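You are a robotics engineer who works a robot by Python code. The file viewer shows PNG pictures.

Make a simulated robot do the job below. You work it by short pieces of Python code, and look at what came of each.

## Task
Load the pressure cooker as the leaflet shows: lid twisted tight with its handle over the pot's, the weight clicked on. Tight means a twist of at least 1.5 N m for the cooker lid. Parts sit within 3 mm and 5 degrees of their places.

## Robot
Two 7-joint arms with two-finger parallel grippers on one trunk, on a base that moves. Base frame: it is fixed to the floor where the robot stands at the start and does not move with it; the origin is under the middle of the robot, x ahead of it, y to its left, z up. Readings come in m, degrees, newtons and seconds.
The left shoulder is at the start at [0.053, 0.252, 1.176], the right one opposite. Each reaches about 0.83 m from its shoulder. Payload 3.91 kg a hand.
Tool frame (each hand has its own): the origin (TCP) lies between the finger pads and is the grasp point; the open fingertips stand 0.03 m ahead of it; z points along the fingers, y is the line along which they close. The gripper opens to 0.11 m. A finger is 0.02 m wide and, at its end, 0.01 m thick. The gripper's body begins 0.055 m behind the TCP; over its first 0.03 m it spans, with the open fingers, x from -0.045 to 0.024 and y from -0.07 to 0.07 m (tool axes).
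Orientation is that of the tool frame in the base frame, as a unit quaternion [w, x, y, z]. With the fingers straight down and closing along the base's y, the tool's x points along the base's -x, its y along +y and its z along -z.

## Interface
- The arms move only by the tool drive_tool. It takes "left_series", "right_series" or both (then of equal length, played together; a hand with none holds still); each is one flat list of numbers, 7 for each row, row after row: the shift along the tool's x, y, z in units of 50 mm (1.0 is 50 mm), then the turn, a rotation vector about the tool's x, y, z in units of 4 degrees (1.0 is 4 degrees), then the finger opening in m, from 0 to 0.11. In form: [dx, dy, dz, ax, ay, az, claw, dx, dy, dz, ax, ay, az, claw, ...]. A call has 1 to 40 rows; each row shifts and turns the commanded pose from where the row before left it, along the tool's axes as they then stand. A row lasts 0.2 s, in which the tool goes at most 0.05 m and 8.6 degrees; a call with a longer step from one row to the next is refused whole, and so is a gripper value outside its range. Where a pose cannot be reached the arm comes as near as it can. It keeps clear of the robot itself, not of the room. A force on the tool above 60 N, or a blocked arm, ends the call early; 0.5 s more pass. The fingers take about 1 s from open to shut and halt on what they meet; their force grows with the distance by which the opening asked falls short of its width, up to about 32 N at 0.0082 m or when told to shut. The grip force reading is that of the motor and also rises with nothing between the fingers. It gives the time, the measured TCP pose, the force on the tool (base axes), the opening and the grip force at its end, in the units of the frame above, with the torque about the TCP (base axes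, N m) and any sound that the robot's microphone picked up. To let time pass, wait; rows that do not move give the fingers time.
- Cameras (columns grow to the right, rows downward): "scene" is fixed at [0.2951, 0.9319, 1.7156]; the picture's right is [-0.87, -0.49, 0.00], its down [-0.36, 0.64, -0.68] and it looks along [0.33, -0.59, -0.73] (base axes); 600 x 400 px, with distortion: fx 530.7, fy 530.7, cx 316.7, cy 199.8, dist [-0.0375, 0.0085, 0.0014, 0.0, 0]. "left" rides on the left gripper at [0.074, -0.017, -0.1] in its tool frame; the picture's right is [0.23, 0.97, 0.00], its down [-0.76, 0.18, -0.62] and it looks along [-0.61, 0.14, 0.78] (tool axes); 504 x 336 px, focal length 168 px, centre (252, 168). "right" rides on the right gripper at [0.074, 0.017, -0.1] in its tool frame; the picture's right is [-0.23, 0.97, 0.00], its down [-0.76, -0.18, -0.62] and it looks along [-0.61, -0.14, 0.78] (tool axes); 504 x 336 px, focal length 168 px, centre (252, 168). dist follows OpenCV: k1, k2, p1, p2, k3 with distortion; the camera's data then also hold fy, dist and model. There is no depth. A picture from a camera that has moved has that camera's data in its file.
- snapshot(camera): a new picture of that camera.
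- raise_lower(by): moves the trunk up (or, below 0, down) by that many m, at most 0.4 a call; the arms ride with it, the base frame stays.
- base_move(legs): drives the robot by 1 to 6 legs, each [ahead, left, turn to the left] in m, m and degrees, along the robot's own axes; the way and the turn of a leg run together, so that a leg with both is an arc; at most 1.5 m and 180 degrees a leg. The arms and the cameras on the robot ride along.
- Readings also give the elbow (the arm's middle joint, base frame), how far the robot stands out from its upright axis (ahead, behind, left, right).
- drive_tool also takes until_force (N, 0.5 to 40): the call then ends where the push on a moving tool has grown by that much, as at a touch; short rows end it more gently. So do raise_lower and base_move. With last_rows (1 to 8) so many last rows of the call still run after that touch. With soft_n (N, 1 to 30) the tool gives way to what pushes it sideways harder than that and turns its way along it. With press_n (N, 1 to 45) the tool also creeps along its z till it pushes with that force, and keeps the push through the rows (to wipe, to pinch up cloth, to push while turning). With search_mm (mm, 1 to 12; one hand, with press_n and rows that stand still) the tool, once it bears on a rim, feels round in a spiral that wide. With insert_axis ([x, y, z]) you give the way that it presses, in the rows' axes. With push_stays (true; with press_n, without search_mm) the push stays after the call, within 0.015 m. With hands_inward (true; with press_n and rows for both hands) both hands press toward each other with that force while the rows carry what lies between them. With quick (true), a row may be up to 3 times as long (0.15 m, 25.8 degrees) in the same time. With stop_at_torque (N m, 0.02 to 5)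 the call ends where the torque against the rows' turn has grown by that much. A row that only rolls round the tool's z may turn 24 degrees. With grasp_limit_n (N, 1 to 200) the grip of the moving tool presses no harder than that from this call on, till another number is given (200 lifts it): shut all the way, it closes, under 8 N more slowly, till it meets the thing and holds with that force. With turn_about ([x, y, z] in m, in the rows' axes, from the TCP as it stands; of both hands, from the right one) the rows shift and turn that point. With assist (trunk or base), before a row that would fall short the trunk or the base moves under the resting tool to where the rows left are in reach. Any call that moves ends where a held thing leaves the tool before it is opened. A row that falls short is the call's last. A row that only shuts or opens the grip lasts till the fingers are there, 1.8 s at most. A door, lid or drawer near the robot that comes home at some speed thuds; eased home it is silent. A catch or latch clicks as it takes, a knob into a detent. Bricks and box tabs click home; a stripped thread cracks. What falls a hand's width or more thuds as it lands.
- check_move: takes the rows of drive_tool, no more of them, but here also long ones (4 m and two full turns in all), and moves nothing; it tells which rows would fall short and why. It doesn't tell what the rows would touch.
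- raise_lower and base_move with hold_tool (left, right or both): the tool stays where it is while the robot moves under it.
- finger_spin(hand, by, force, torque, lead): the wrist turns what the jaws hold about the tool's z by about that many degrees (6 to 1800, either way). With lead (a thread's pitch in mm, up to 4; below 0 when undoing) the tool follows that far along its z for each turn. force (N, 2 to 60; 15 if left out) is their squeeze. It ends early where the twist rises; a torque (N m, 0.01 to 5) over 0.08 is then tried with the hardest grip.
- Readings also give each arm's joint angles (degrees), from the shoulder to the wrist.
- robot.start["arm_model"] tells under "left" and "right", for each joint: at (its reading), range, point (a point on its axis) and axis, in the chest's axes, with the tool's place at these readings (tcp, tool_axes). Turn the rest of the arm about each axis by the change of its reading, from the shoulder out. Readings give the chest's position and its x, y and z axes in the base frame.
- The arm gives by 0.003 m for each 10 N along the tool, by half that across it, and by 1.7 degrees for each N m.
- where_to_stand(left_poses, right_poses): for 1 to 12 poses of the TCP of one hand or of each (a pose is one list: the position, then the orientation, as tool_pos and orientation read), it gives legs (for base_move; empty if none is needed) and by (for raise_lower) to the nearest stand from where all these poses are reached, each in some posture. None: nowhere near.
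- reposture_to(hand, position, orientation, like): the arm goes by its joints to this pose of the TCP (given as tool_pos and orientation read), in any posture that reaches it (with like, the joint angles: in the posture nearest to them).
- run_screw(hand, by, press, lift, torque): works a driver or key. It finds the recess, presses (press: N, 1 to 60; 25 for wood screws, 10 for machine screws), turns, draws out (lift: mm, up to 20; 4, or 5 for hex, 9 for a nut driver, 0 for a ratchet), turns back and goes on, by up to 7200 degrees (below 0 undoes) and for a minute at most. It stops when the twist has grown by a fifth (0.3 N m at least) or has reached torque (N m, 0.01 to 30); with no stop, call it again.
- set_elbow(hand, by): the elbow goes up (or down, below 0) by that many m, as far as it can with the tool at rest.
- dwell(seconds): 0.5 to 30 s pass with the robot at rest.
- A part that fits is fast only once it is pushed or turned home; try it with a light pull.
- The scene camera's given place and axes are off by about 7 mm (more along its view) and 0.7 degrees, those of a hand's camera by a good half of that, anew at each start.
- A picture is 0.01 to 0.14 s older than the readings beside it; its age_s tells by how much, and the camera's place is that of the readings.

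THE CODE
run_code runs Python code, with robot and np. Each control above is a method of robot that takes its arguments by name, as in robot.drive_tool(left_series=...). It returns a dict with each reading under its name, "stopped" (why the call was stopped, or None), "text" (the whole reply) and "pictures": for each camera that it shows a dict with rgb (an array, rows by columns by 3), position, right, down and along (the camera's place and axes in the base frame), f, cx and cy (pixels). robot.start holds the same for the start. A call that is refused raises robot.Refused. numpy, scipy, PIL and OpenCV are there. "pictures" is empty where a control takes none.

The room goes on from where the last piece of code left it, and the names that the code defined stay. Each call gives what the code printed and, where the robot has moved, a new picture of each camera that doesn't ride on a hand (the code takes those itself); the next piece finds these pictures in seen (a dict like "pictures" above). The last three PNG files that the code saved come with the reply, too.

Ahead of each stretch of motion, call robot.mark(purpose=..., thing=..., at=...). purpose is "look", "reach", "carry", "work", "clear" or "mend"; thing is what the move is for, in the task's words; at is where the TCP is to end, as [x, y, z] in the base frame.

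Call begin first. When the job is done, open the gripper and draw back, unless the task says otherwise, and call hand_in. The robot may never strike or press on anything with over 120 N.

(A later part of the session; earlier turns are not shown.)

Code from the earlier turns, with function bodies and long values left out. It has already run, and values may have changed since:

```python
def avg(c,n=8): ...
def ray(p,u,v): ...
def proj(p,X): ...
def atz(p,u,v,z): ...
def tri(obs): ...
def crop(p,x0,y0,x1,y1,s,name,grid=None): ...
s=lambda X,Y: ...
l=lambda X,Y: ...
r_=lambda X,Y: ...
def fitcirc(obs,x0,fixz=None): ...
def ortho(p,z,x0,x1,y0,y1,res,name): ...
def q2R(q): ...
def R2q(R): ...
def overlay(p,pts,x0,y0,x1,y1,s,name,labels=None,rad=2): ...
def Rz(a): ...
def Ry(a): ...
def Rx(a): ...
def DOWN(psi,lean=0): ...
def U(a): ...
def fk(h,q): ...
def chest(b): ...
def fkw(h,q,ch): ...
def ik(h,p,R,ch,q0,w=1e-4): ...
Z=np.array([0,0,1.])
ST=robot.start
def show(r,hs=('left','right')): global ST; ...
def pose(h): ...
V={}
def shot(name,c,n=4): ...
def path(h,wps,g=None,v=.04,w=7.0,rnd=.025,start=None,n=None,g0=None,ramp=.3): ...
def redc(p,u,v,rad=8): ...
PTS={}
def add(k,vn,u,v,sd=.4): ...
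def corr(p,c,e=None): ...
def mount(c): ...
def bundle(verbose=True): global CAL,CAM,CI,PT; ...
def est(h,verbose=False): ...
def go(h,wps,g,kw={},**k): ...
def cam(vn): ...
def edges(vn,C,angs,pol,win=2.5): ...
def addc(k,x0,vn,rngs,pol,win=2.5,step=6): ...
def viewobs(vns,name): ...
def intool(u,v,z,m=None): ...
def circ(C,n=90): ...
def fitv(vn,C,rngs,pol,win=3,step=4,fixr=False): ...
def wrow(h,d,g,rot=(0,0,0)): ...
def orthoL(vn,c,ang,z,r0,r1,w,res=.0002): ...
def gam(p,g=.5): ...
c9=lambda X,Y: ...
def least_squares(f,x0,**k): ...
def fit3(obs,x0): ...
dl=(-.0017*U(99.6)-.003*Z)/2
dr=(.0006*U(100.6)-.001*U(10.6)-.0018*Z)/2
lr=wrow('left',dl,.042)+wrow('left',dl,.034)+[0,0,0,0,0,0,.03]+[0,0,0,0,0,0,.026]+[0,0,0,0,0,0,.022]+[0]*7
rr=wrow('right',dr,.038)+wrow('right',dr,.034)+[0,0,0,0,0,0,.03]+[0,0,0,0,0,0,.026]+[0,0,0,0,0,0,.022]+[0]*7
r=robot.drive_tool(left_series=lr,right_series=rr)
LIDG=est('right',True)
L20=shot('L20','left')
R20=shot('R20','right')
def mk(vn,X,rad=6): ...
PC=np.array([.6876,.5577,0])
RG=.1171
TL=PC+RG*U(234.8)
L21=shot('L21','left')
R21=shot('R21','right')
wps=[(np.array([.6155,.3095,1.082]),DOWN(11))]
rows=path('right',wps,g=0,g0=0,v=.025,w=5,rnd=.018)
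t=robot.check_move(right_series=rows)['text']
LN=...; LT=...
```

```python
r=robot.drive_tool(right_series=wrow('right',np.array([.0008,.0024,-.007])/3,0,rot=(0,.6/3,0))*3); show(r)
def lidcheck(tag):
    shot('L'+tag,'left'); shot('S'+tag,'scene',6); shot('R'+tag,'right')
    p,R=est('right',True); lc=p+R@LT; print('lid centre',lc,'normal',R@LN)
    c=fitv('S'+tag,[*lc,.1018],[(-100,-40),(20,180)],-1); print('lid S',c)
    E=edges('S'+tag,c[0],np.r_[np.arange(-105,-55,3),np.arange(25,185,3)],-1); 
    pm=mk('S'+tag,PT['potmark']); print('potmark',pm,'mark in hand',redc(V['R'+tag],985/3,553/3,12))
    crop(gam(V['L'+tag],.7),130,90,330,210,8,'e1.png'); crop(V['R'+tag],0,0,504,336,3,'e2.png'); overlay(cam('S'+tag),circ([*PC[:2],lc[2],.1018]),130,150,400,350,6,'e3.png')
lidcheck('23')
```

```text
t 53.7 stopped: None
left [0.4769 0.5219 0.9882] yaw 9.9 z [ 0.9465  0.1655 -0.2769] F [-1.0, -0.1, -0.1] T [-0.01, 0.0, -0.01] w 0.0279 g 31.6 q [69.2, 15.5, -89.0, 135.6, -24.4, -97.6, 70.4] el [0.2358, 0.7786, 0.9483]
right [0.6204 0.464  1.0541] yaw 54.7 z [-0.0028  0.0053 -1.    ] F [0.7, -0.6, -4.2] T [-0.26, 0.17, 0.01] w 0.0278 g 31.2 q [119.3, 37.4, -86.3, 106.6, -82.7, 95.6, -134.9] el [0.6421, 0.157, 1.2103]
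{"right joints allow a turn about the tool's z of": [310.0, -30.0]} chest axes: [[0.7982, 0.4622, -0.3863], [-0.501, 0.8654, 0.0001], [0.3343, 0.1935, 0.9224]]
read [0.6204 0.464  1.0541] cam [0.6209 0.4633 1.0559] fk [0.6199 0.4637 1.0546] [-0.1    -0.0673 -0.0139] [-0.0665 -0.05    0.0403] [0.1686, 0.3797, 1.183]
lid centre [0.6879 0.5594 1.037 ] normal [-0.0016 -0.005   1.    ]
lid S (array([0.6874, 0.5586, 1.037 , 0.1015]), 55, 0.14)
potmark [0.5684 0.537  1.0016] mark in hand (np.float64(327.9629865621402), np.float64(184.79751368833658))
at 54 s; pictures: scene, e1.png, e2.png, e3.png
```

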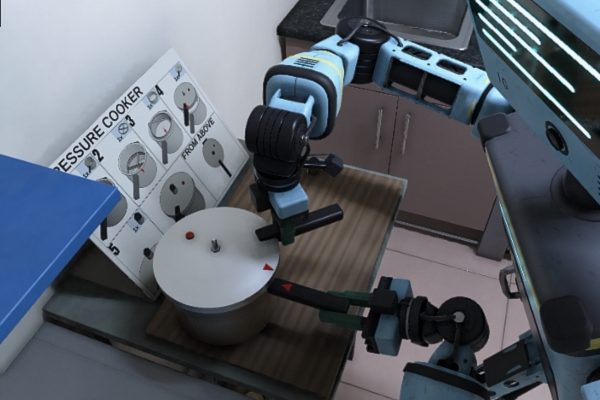

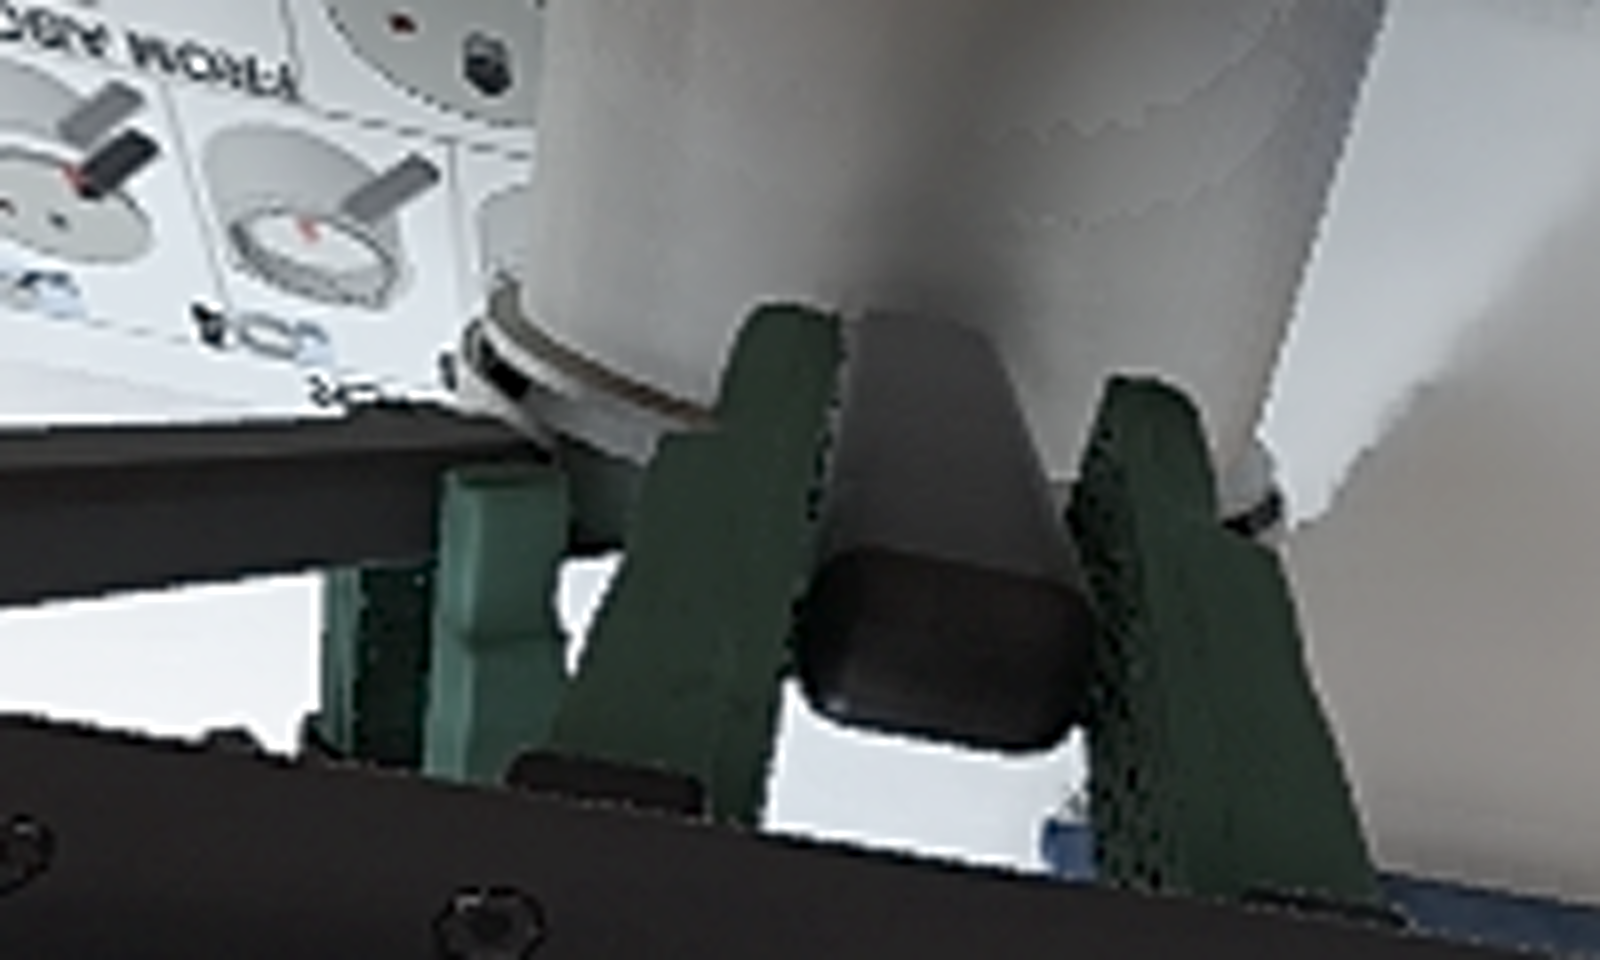

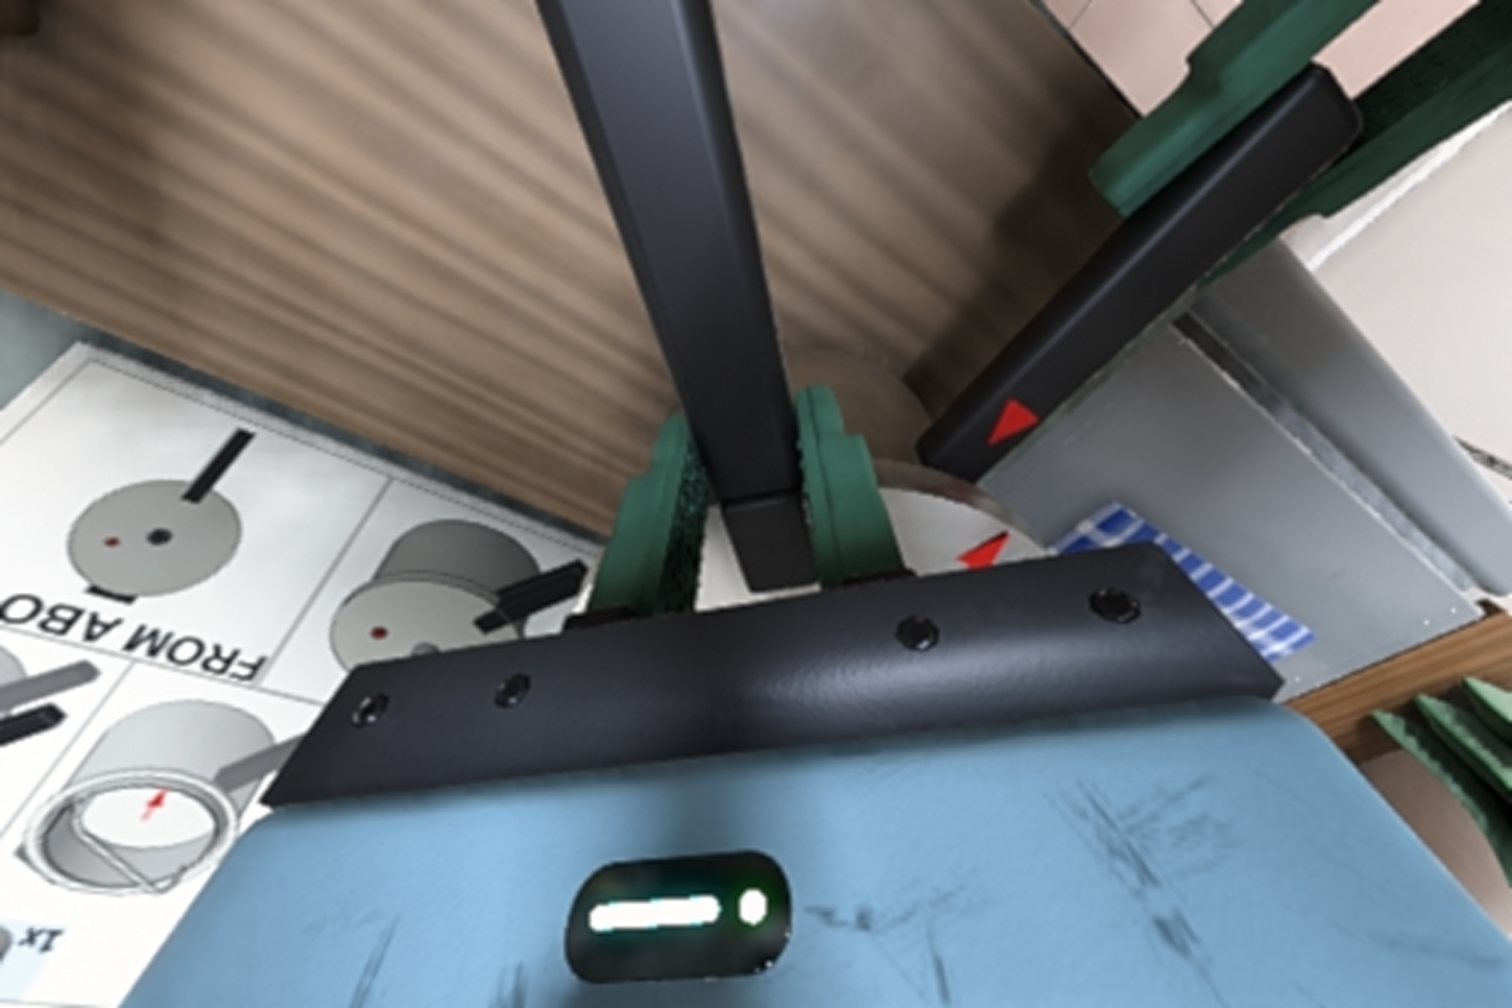

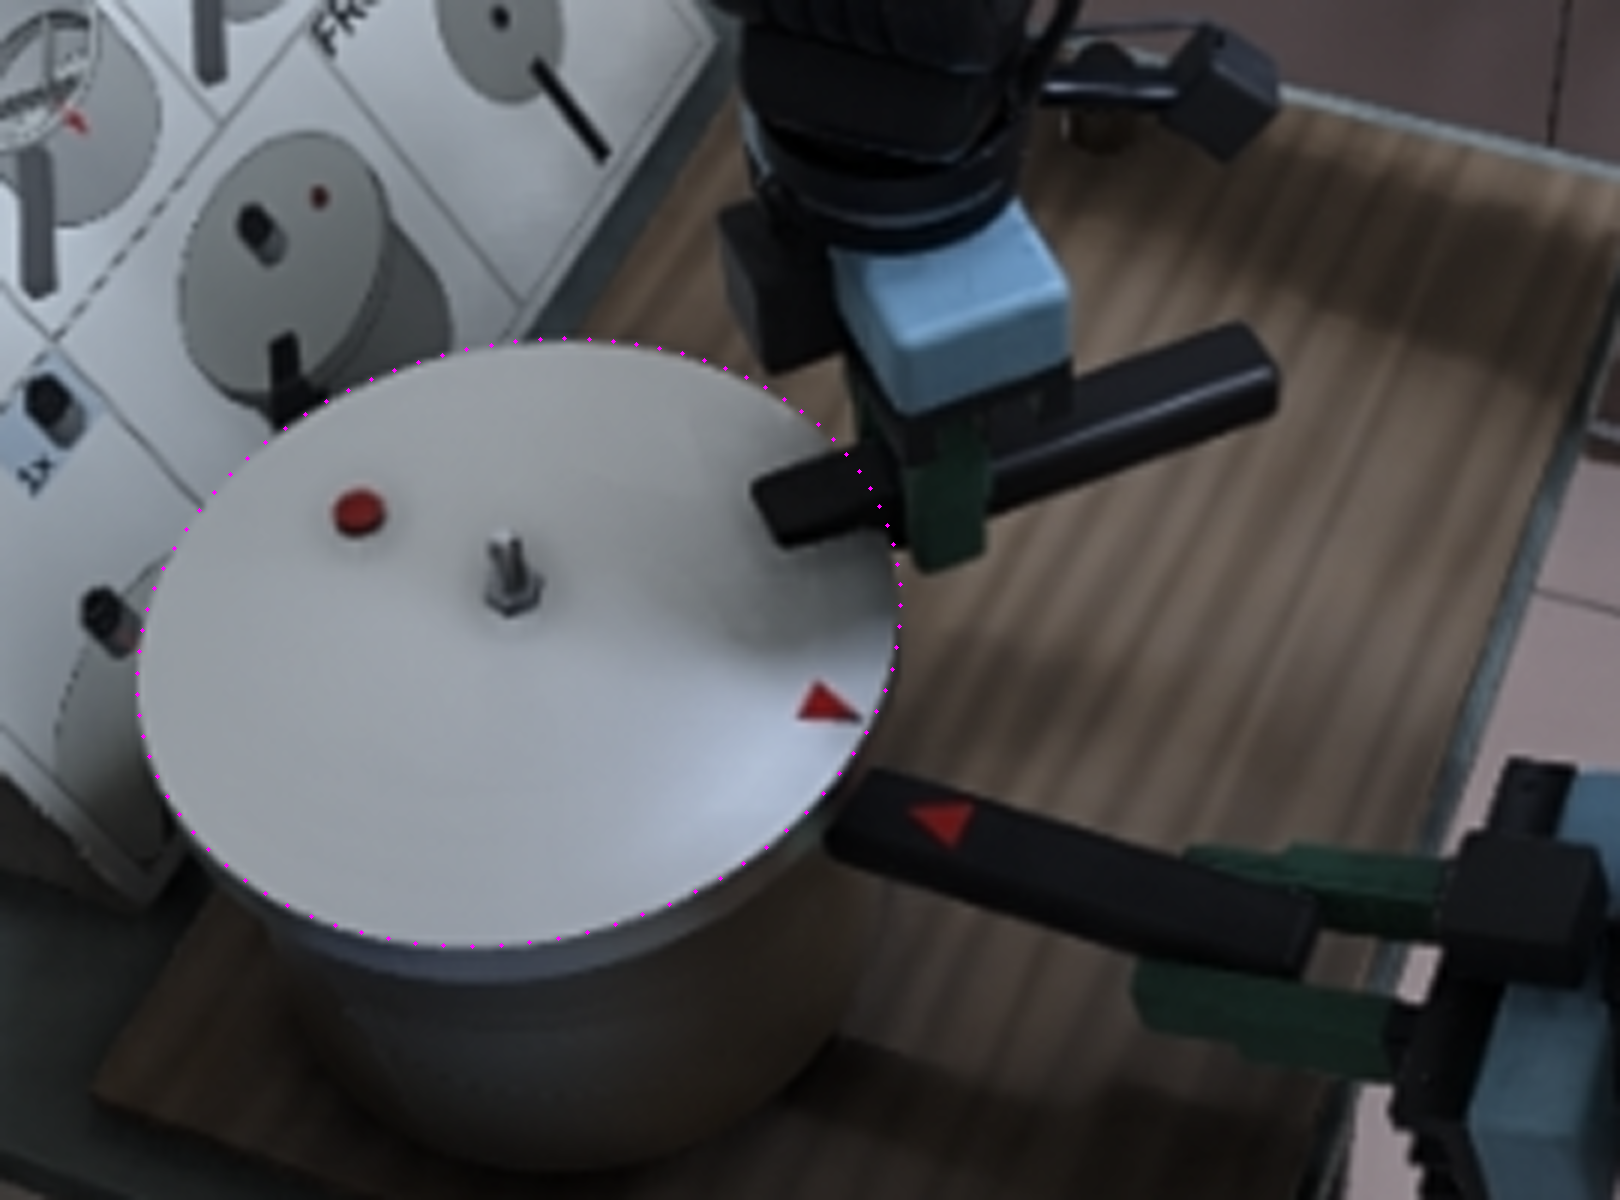

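```python
r=robot.drive_tool(right_series=wrow('right',[0,-.0008,-.002],0)+wrow('right',[0,0,-.002],0)*9,until_force=3); show(r)
lidcheck('24')
```

```text
t 56.1 stopped: stopped in row 10 (right hand): the force on the tool changed by as much as was asked; the commanded pose now lies on the row's line, as far along as the tool got
left [0.4769 0.5219 0.9882] yaw 9.8 z [ 0.9462  0.1626 -0.2796] F [0.7, 0.5, -0.3] T [-0.01, 0.01, -0.01] w 0.0279 g 32.7 q [69.2, 15.5, -89.0, 135.6, -24.4, -97.5, 70.4] el [0.2358, 0.7786, 0.9483]
right [0.6184 0.4641 1.0386] yaw 54.8 z [ 0.0017  0.0054 -1.    ] F [-0.8, 1.1, -3.1] T [-0.19, 0.07, -0.07] w 0.0278 g 31.1 q [117.7, 37.8, -87.0, 107.6, -84.6, 94.3, -134.6] el [0.6414, 0.1575, 1.2008]
{"right joints allow a turn about the tool's z of": [310.0, -30.0], 'stopped in row 10 (right hand)': "the force on the tool changed by as much as was asked; the commanded pose now lies on the row's line, as far along as the tool got"} stopped in row 10 (right hand): the force on the tool changed by as much as was asked; the commanded pose now lies on the row's line, as far along as the tool got
read [0.6184 0.4641 1.0386] cam [0.6193 0.4631 1.0391] fk [0.6192 0.4628 1.0386] [-0.0163 -0.0684 -0.0547] [-0.0152 -0.0467  0.0068] [0.1685, 0.3798, 1.183]
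lid centre [0.6864 0.5591 1.0213] normal [-0.006  -0.0058  1.    ]
lid S (array([0.687 , 0.5581, 1.0213, 0.1015]), 55, 0.14)
potmark [0.5684 0.5369 1.0016] mark in hand (np.float64(327.8972244042943), np.float64(184.64523871868727))
at 56 s; pictures: scene, e1.png, e2.png, e3.png
```

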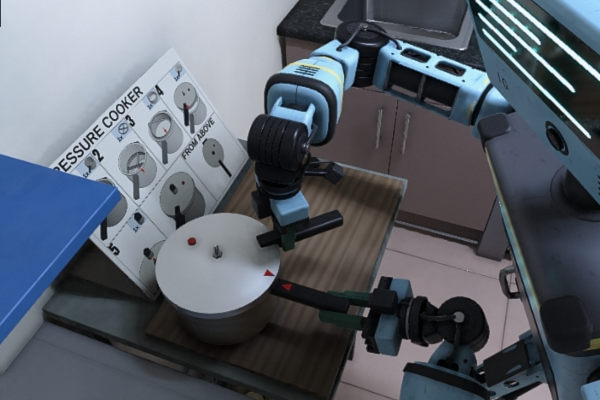

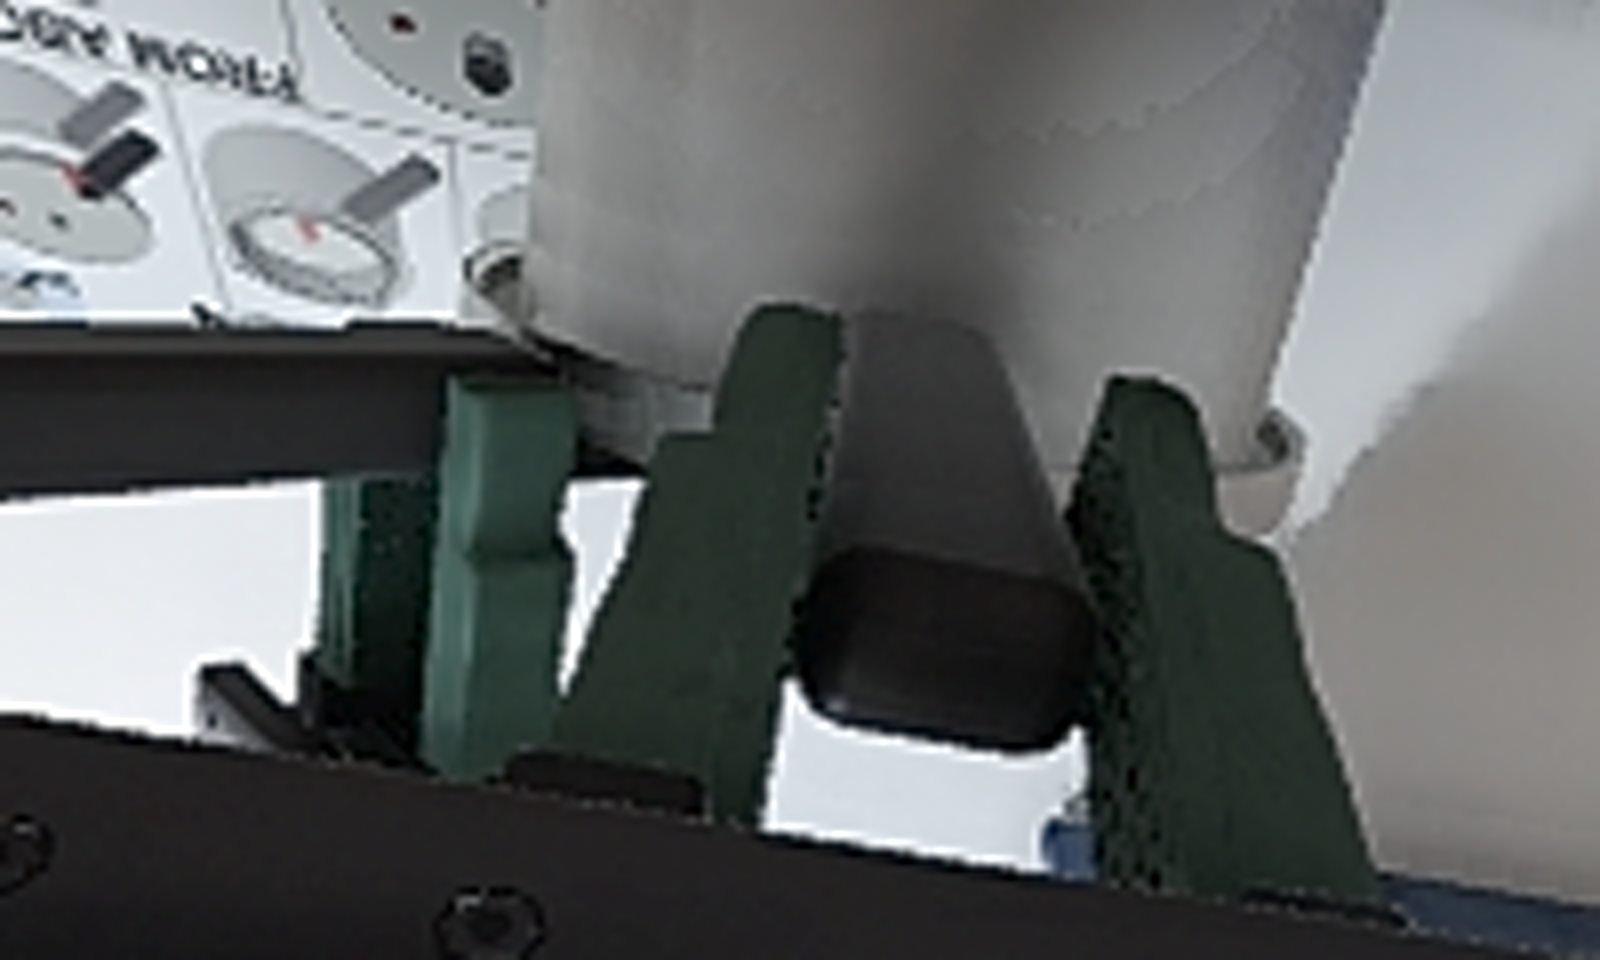

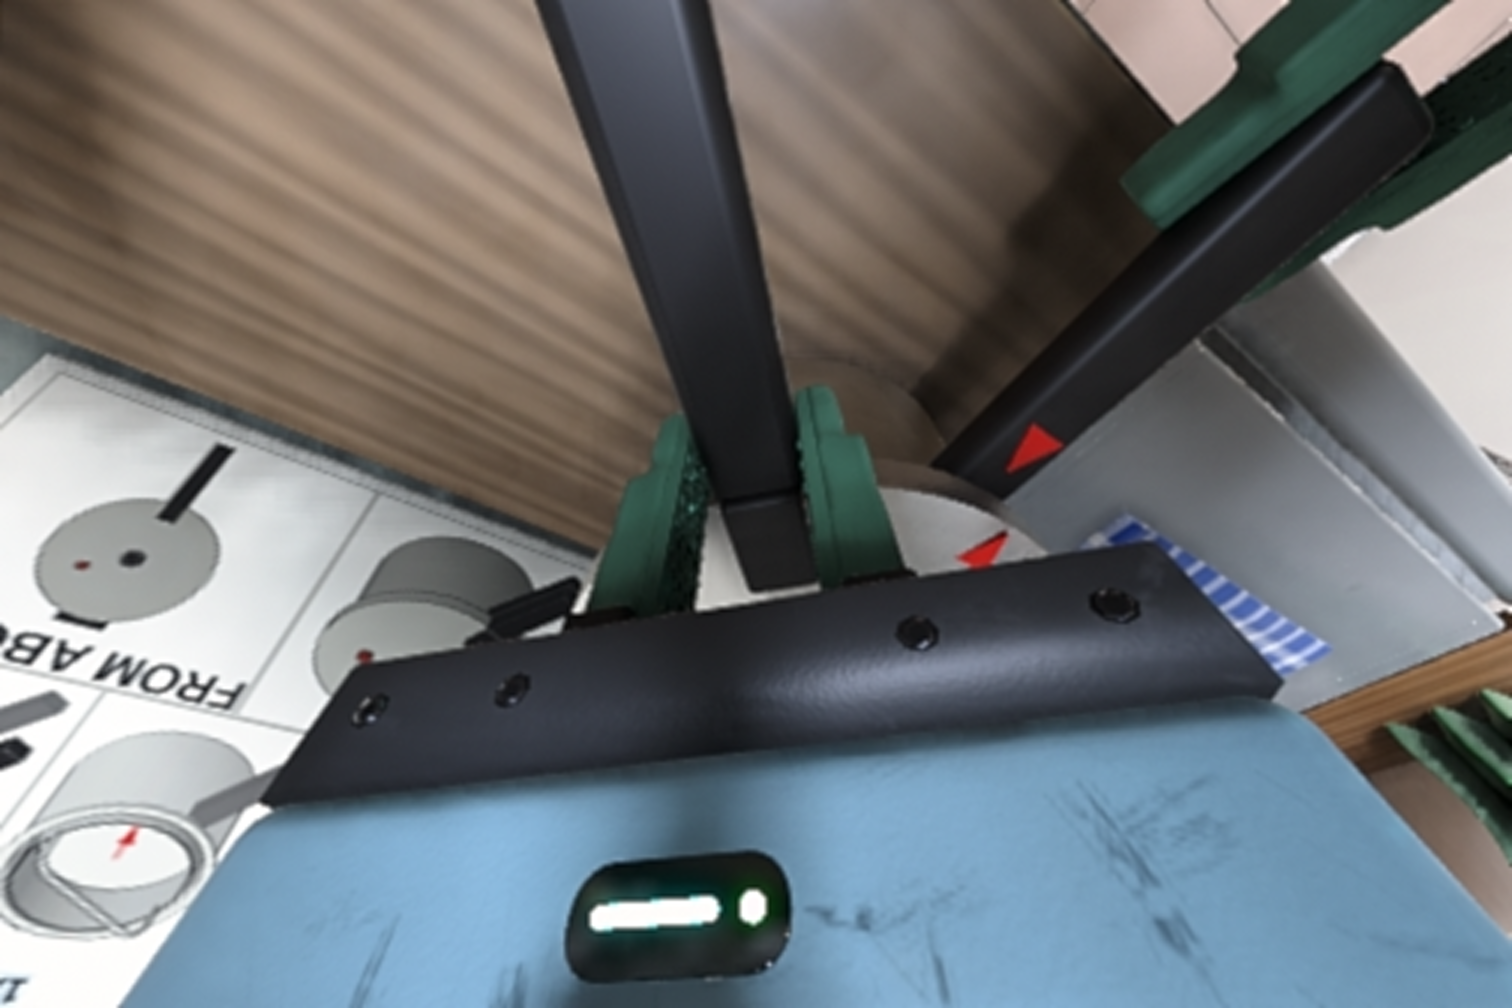

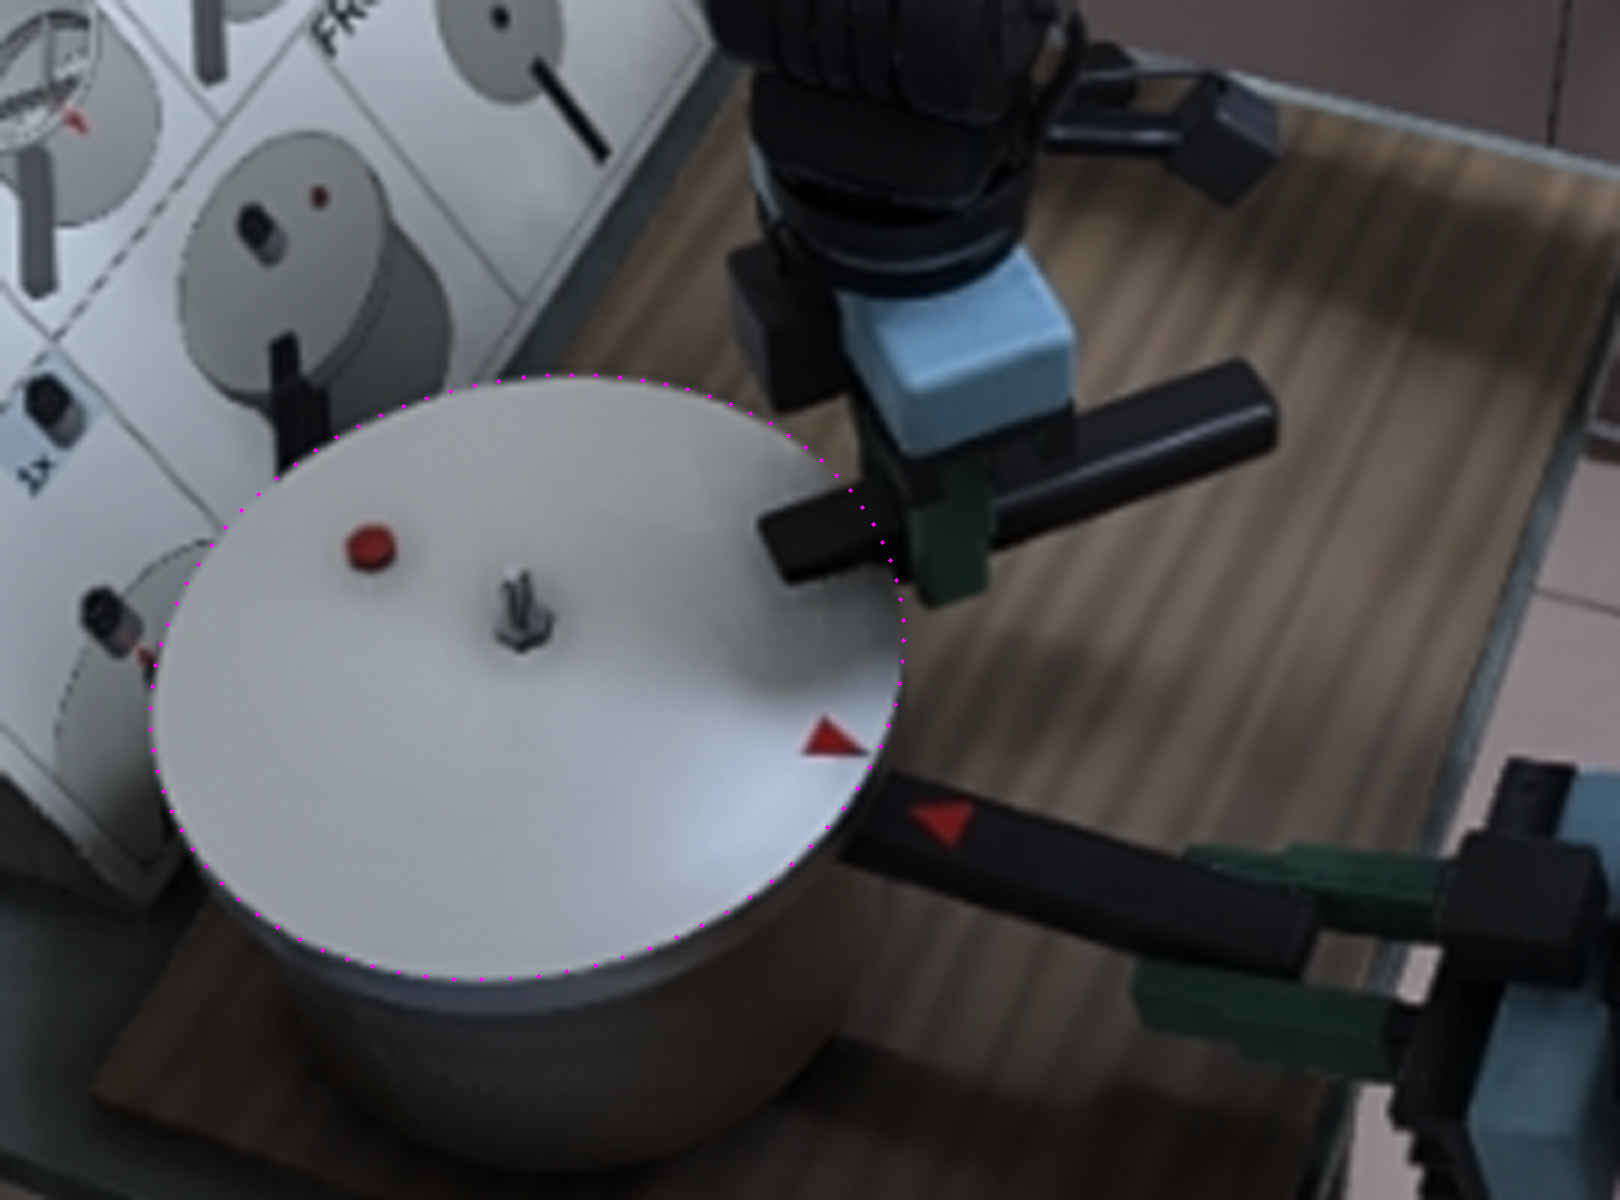

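```python
def twist(r):
    for h in ['right','left']:
        p=np.array(r[h+'_tool_pos']); F=np.array(r.get(h+'_mean force',r[h+'_contact_force'])); T=np.array(r[h+'_ft_torque'])
        print(h,'torque about pot axis %.2f'%(np.cross(p-PC,F)[2]+T[2]),'F',F,'az %.1f'%(np.degrees(np.arctan2(*(p-PC)[1::-1]))%360),'r %.4f'%np.linalg.norm((p-PC)[:2]))
te=PC+RG*U(189.7)
robot.mark(purpose='work',thing='cooker lid',at=[float(te[0]),float(te[1]),1.038])
rows=wrow('right',[.0005,-.0005,-.0014],0)+[0]*7+[0,0,0,0,0,.75,0]*10+[0]*21
r=robot.drive_tool(right_series=rows,turn_about=[-RG,0,0],until_force=14); show(r); twist(r); print(r['text'][-300:])
lidcheck('25')
```

```text
t 59.8 stopped: None
left [0.4767 0.5225 0.9882] yaw 9.7 z [ 0.9465  0.1614 -0.2795] F [-2.3, 2.6, 0.4] T [-0.02, 0.0, -0.13] w 0.0279 g 31.7 q [69.2, 15.7, -89.0, 135.8, -24.3, -97.4, 70.5] el [0.2347, 0.7802, 0.9502]
right [0.5805 0.5096 1.039 ] yaw 24.8 z [ 0.0054  0.0032 -1.    ] F [4.2, -3.3, -4.6] T [-0.18, -0.13, 0.16] w 0.0278 g 30.8 q [118.0, 29.0, -87.3, 105.8, -84.4, 93.6, -97.6] el [0.6388, 0.2043, 1.2064]
{'left_mean force': [-1.9, 2.69, 0.35], 'right_mean force': [4.64, -3.22, -4.84], "right joints allow a turn about the tool's z of": [270.0, -70.0]} chest axes: [[0.7981, 0.4622, -0.3865], [-0.501, 0.8654, 0.0003], [0.3346, 0.1934, 0.9223]]
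right torque about pot axis 0.73 F [ 4.64 -3.22 -4.84] az 204.2 r 0.1174
left torque about pot axis -0.76 F [-1.9   2.69  0.35] az 189.5 r 0.2138
n about the tool's z of: [270.0, -70.0]
trunk travel left (down, up): [-0.436, 0.079]
robot x, y, heading: [0.1414, 0.3647, 30.1]
stands out: [0.502, 0.28, 0.379, 0.448]
chest position: [0.169, 0.3796, 1.183]
chest axes: [[0.7981, 0.4622, -0.3865], [-0.501, 0.8654, 0.0003], [0.3346, 0.1934, 0.9223]]
read [0.5805 0.5096 1.039 ] cam [0.5812 0.5089 1.0396] fk [0.5809 0.5086 1.038 ] [0.0823 0.0208 0.0087] [ 0.0852  0.1171 -0.0744] [0.169, 0.3796, 1.183]
lid centre [0.6871 0.5584 1.0215] normal [-0.0081 -0.0029  1.    ]
lid S (array([0.6866, 0.5584, 1.0215, 0.1014]), 53, 0.14)
potmark [0.5678 0.5376 1.0016] mark in hand (np.float64(327.97588957980656), np.float64(184.6058947756566))
at 60 s; pictures: scene, e1.png, e2.png, e3.png
```

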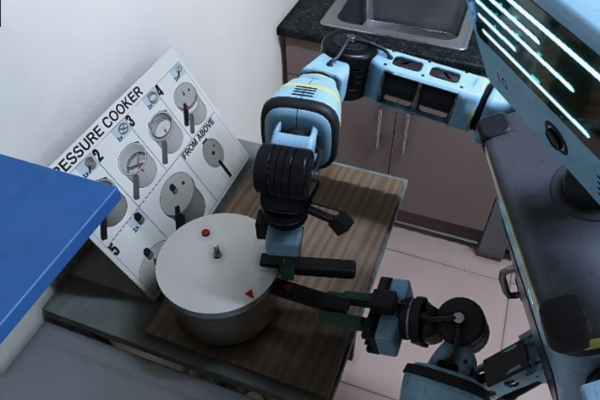

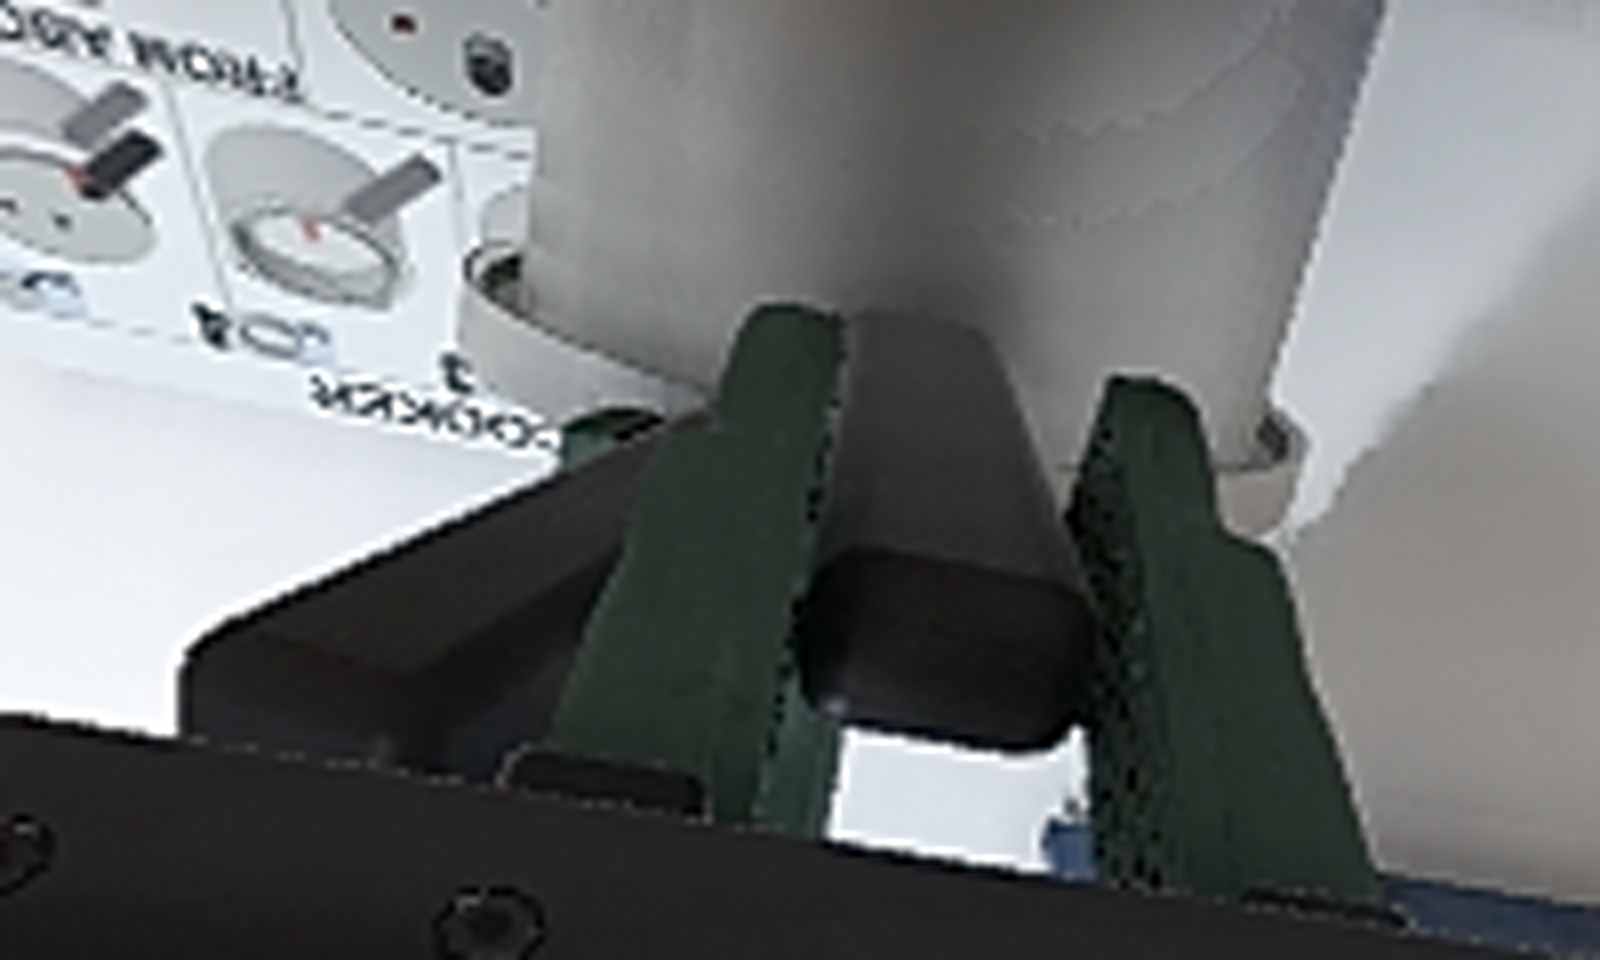

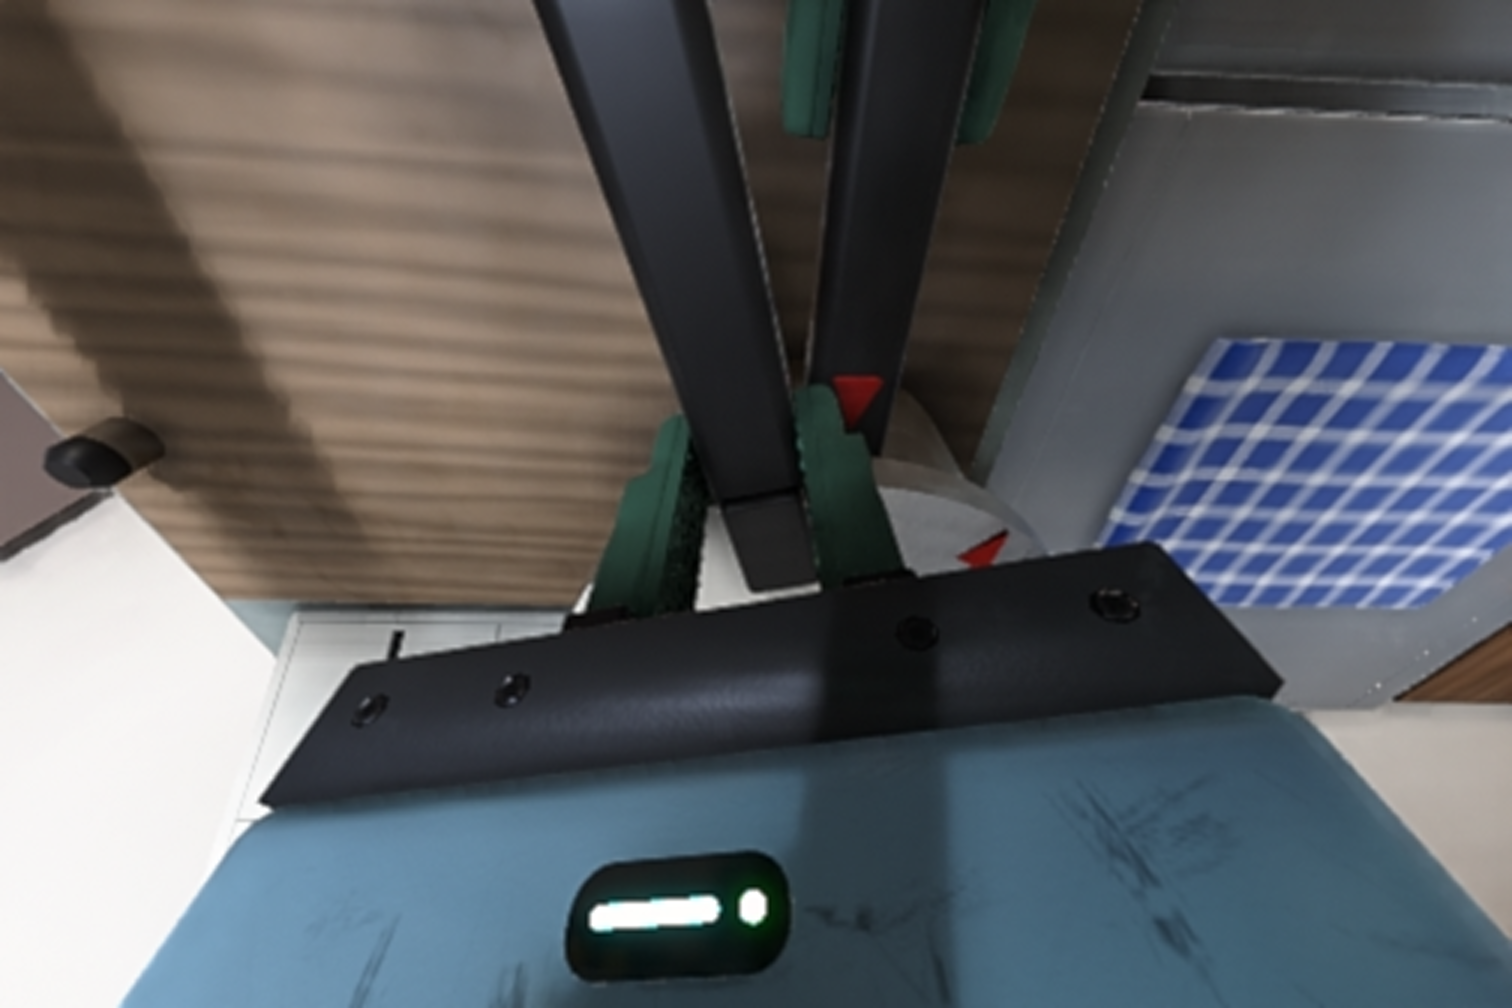

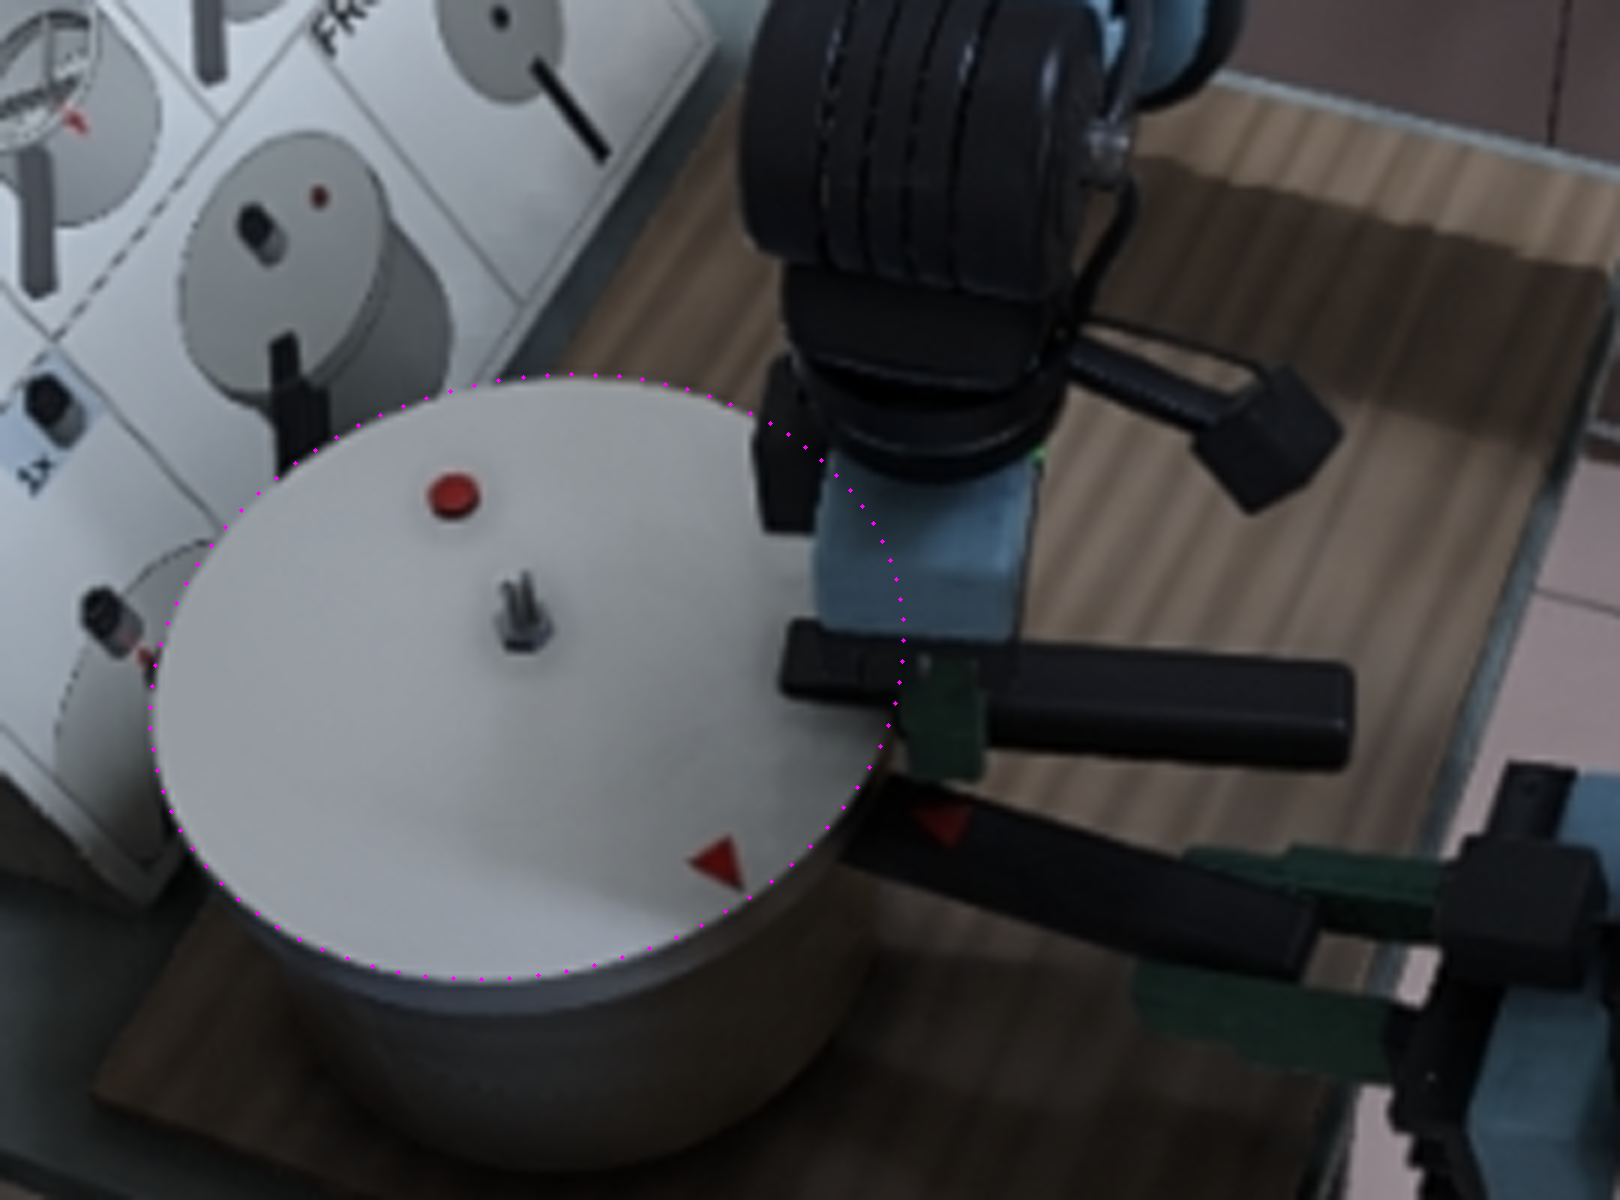

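```python
rows=[0,0,.005,0,0,.5,0]*6+[0,0,0,0,0,.25,0]*3+[0]*21
r=robot.drive_tool(right_series=rows,turn_about=[-RG,0,0],until_force=12); show(r); twist(r)
lidcheck('26')
```

```text
t 62.4 stopped: None
left [0.477  0.522  0.9884] yaw 9.7 z [ 0.9465  0.1614 -0.2795] F [-1.1, 4.0, -0.8] T [-0.03, -0.01, -0.19] w 0.0279 g 31.8 q [69.2, 15.9, -89.0, 135.7, -24.2, -97.1, 70.6] el [0.2304, 0.78, 0.9509]
right [0.5726 0.5372 1.0383] yaw 10.2 z [ 0.0056  0.0045 -1.    ] F [-0.4, -8.9, 0.8] T [-0.2, -0.13, 0.35] w 0.0278 g 31.6 q [118.9, 23.9, -88.6, 101.4, -84.0, 92.6, -82.4] el [0.6382, 0.237, 1.212]
{'left_mean force': [-1.28, 4.4, 0.07], 'right_mean force': [-0.33, -8.27, 1.15], "right joints allow a turn about the tool's z of": [280.0, -90.0]} chest axes: [[0.7986, 0.4625, -0.3852], [-0.501, 0.8654, 0.0003], [0.3335, 0.1928, 0.9228]]
right torque about pot axis 1.29 F [-0.33 -8.27  1.15] az 190.1 r 0.1168
left torque about pot axis -1.16 F [-1.28  4.4   0.07] az 189.6 r 0.2136
read [0.5726 0.5372 1.0383] cam [0.5716 0.5365 1.0382] fk [0.5725 0.5366 1.0393] [ 0.007   0.0332 -0.089 ] [-0.0232  0.0058 -0.0471] [0.1685, 0.3789, 1.184]
lid centre [0.6875 0.5577 1.0212] normal [-0.0085 -0.0023  1.    ]
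lid S (array([0.6867, 0.5585, 1.0212, 0.1014]), 55, 0.15)
potmark [0.5687 0.5366 1.0016] mark in hand (np.float64(328.272488968836), np.float64(184.38996510001076))
at 62 s; pictures: scene, e1.png, e2.png, e3.png
```

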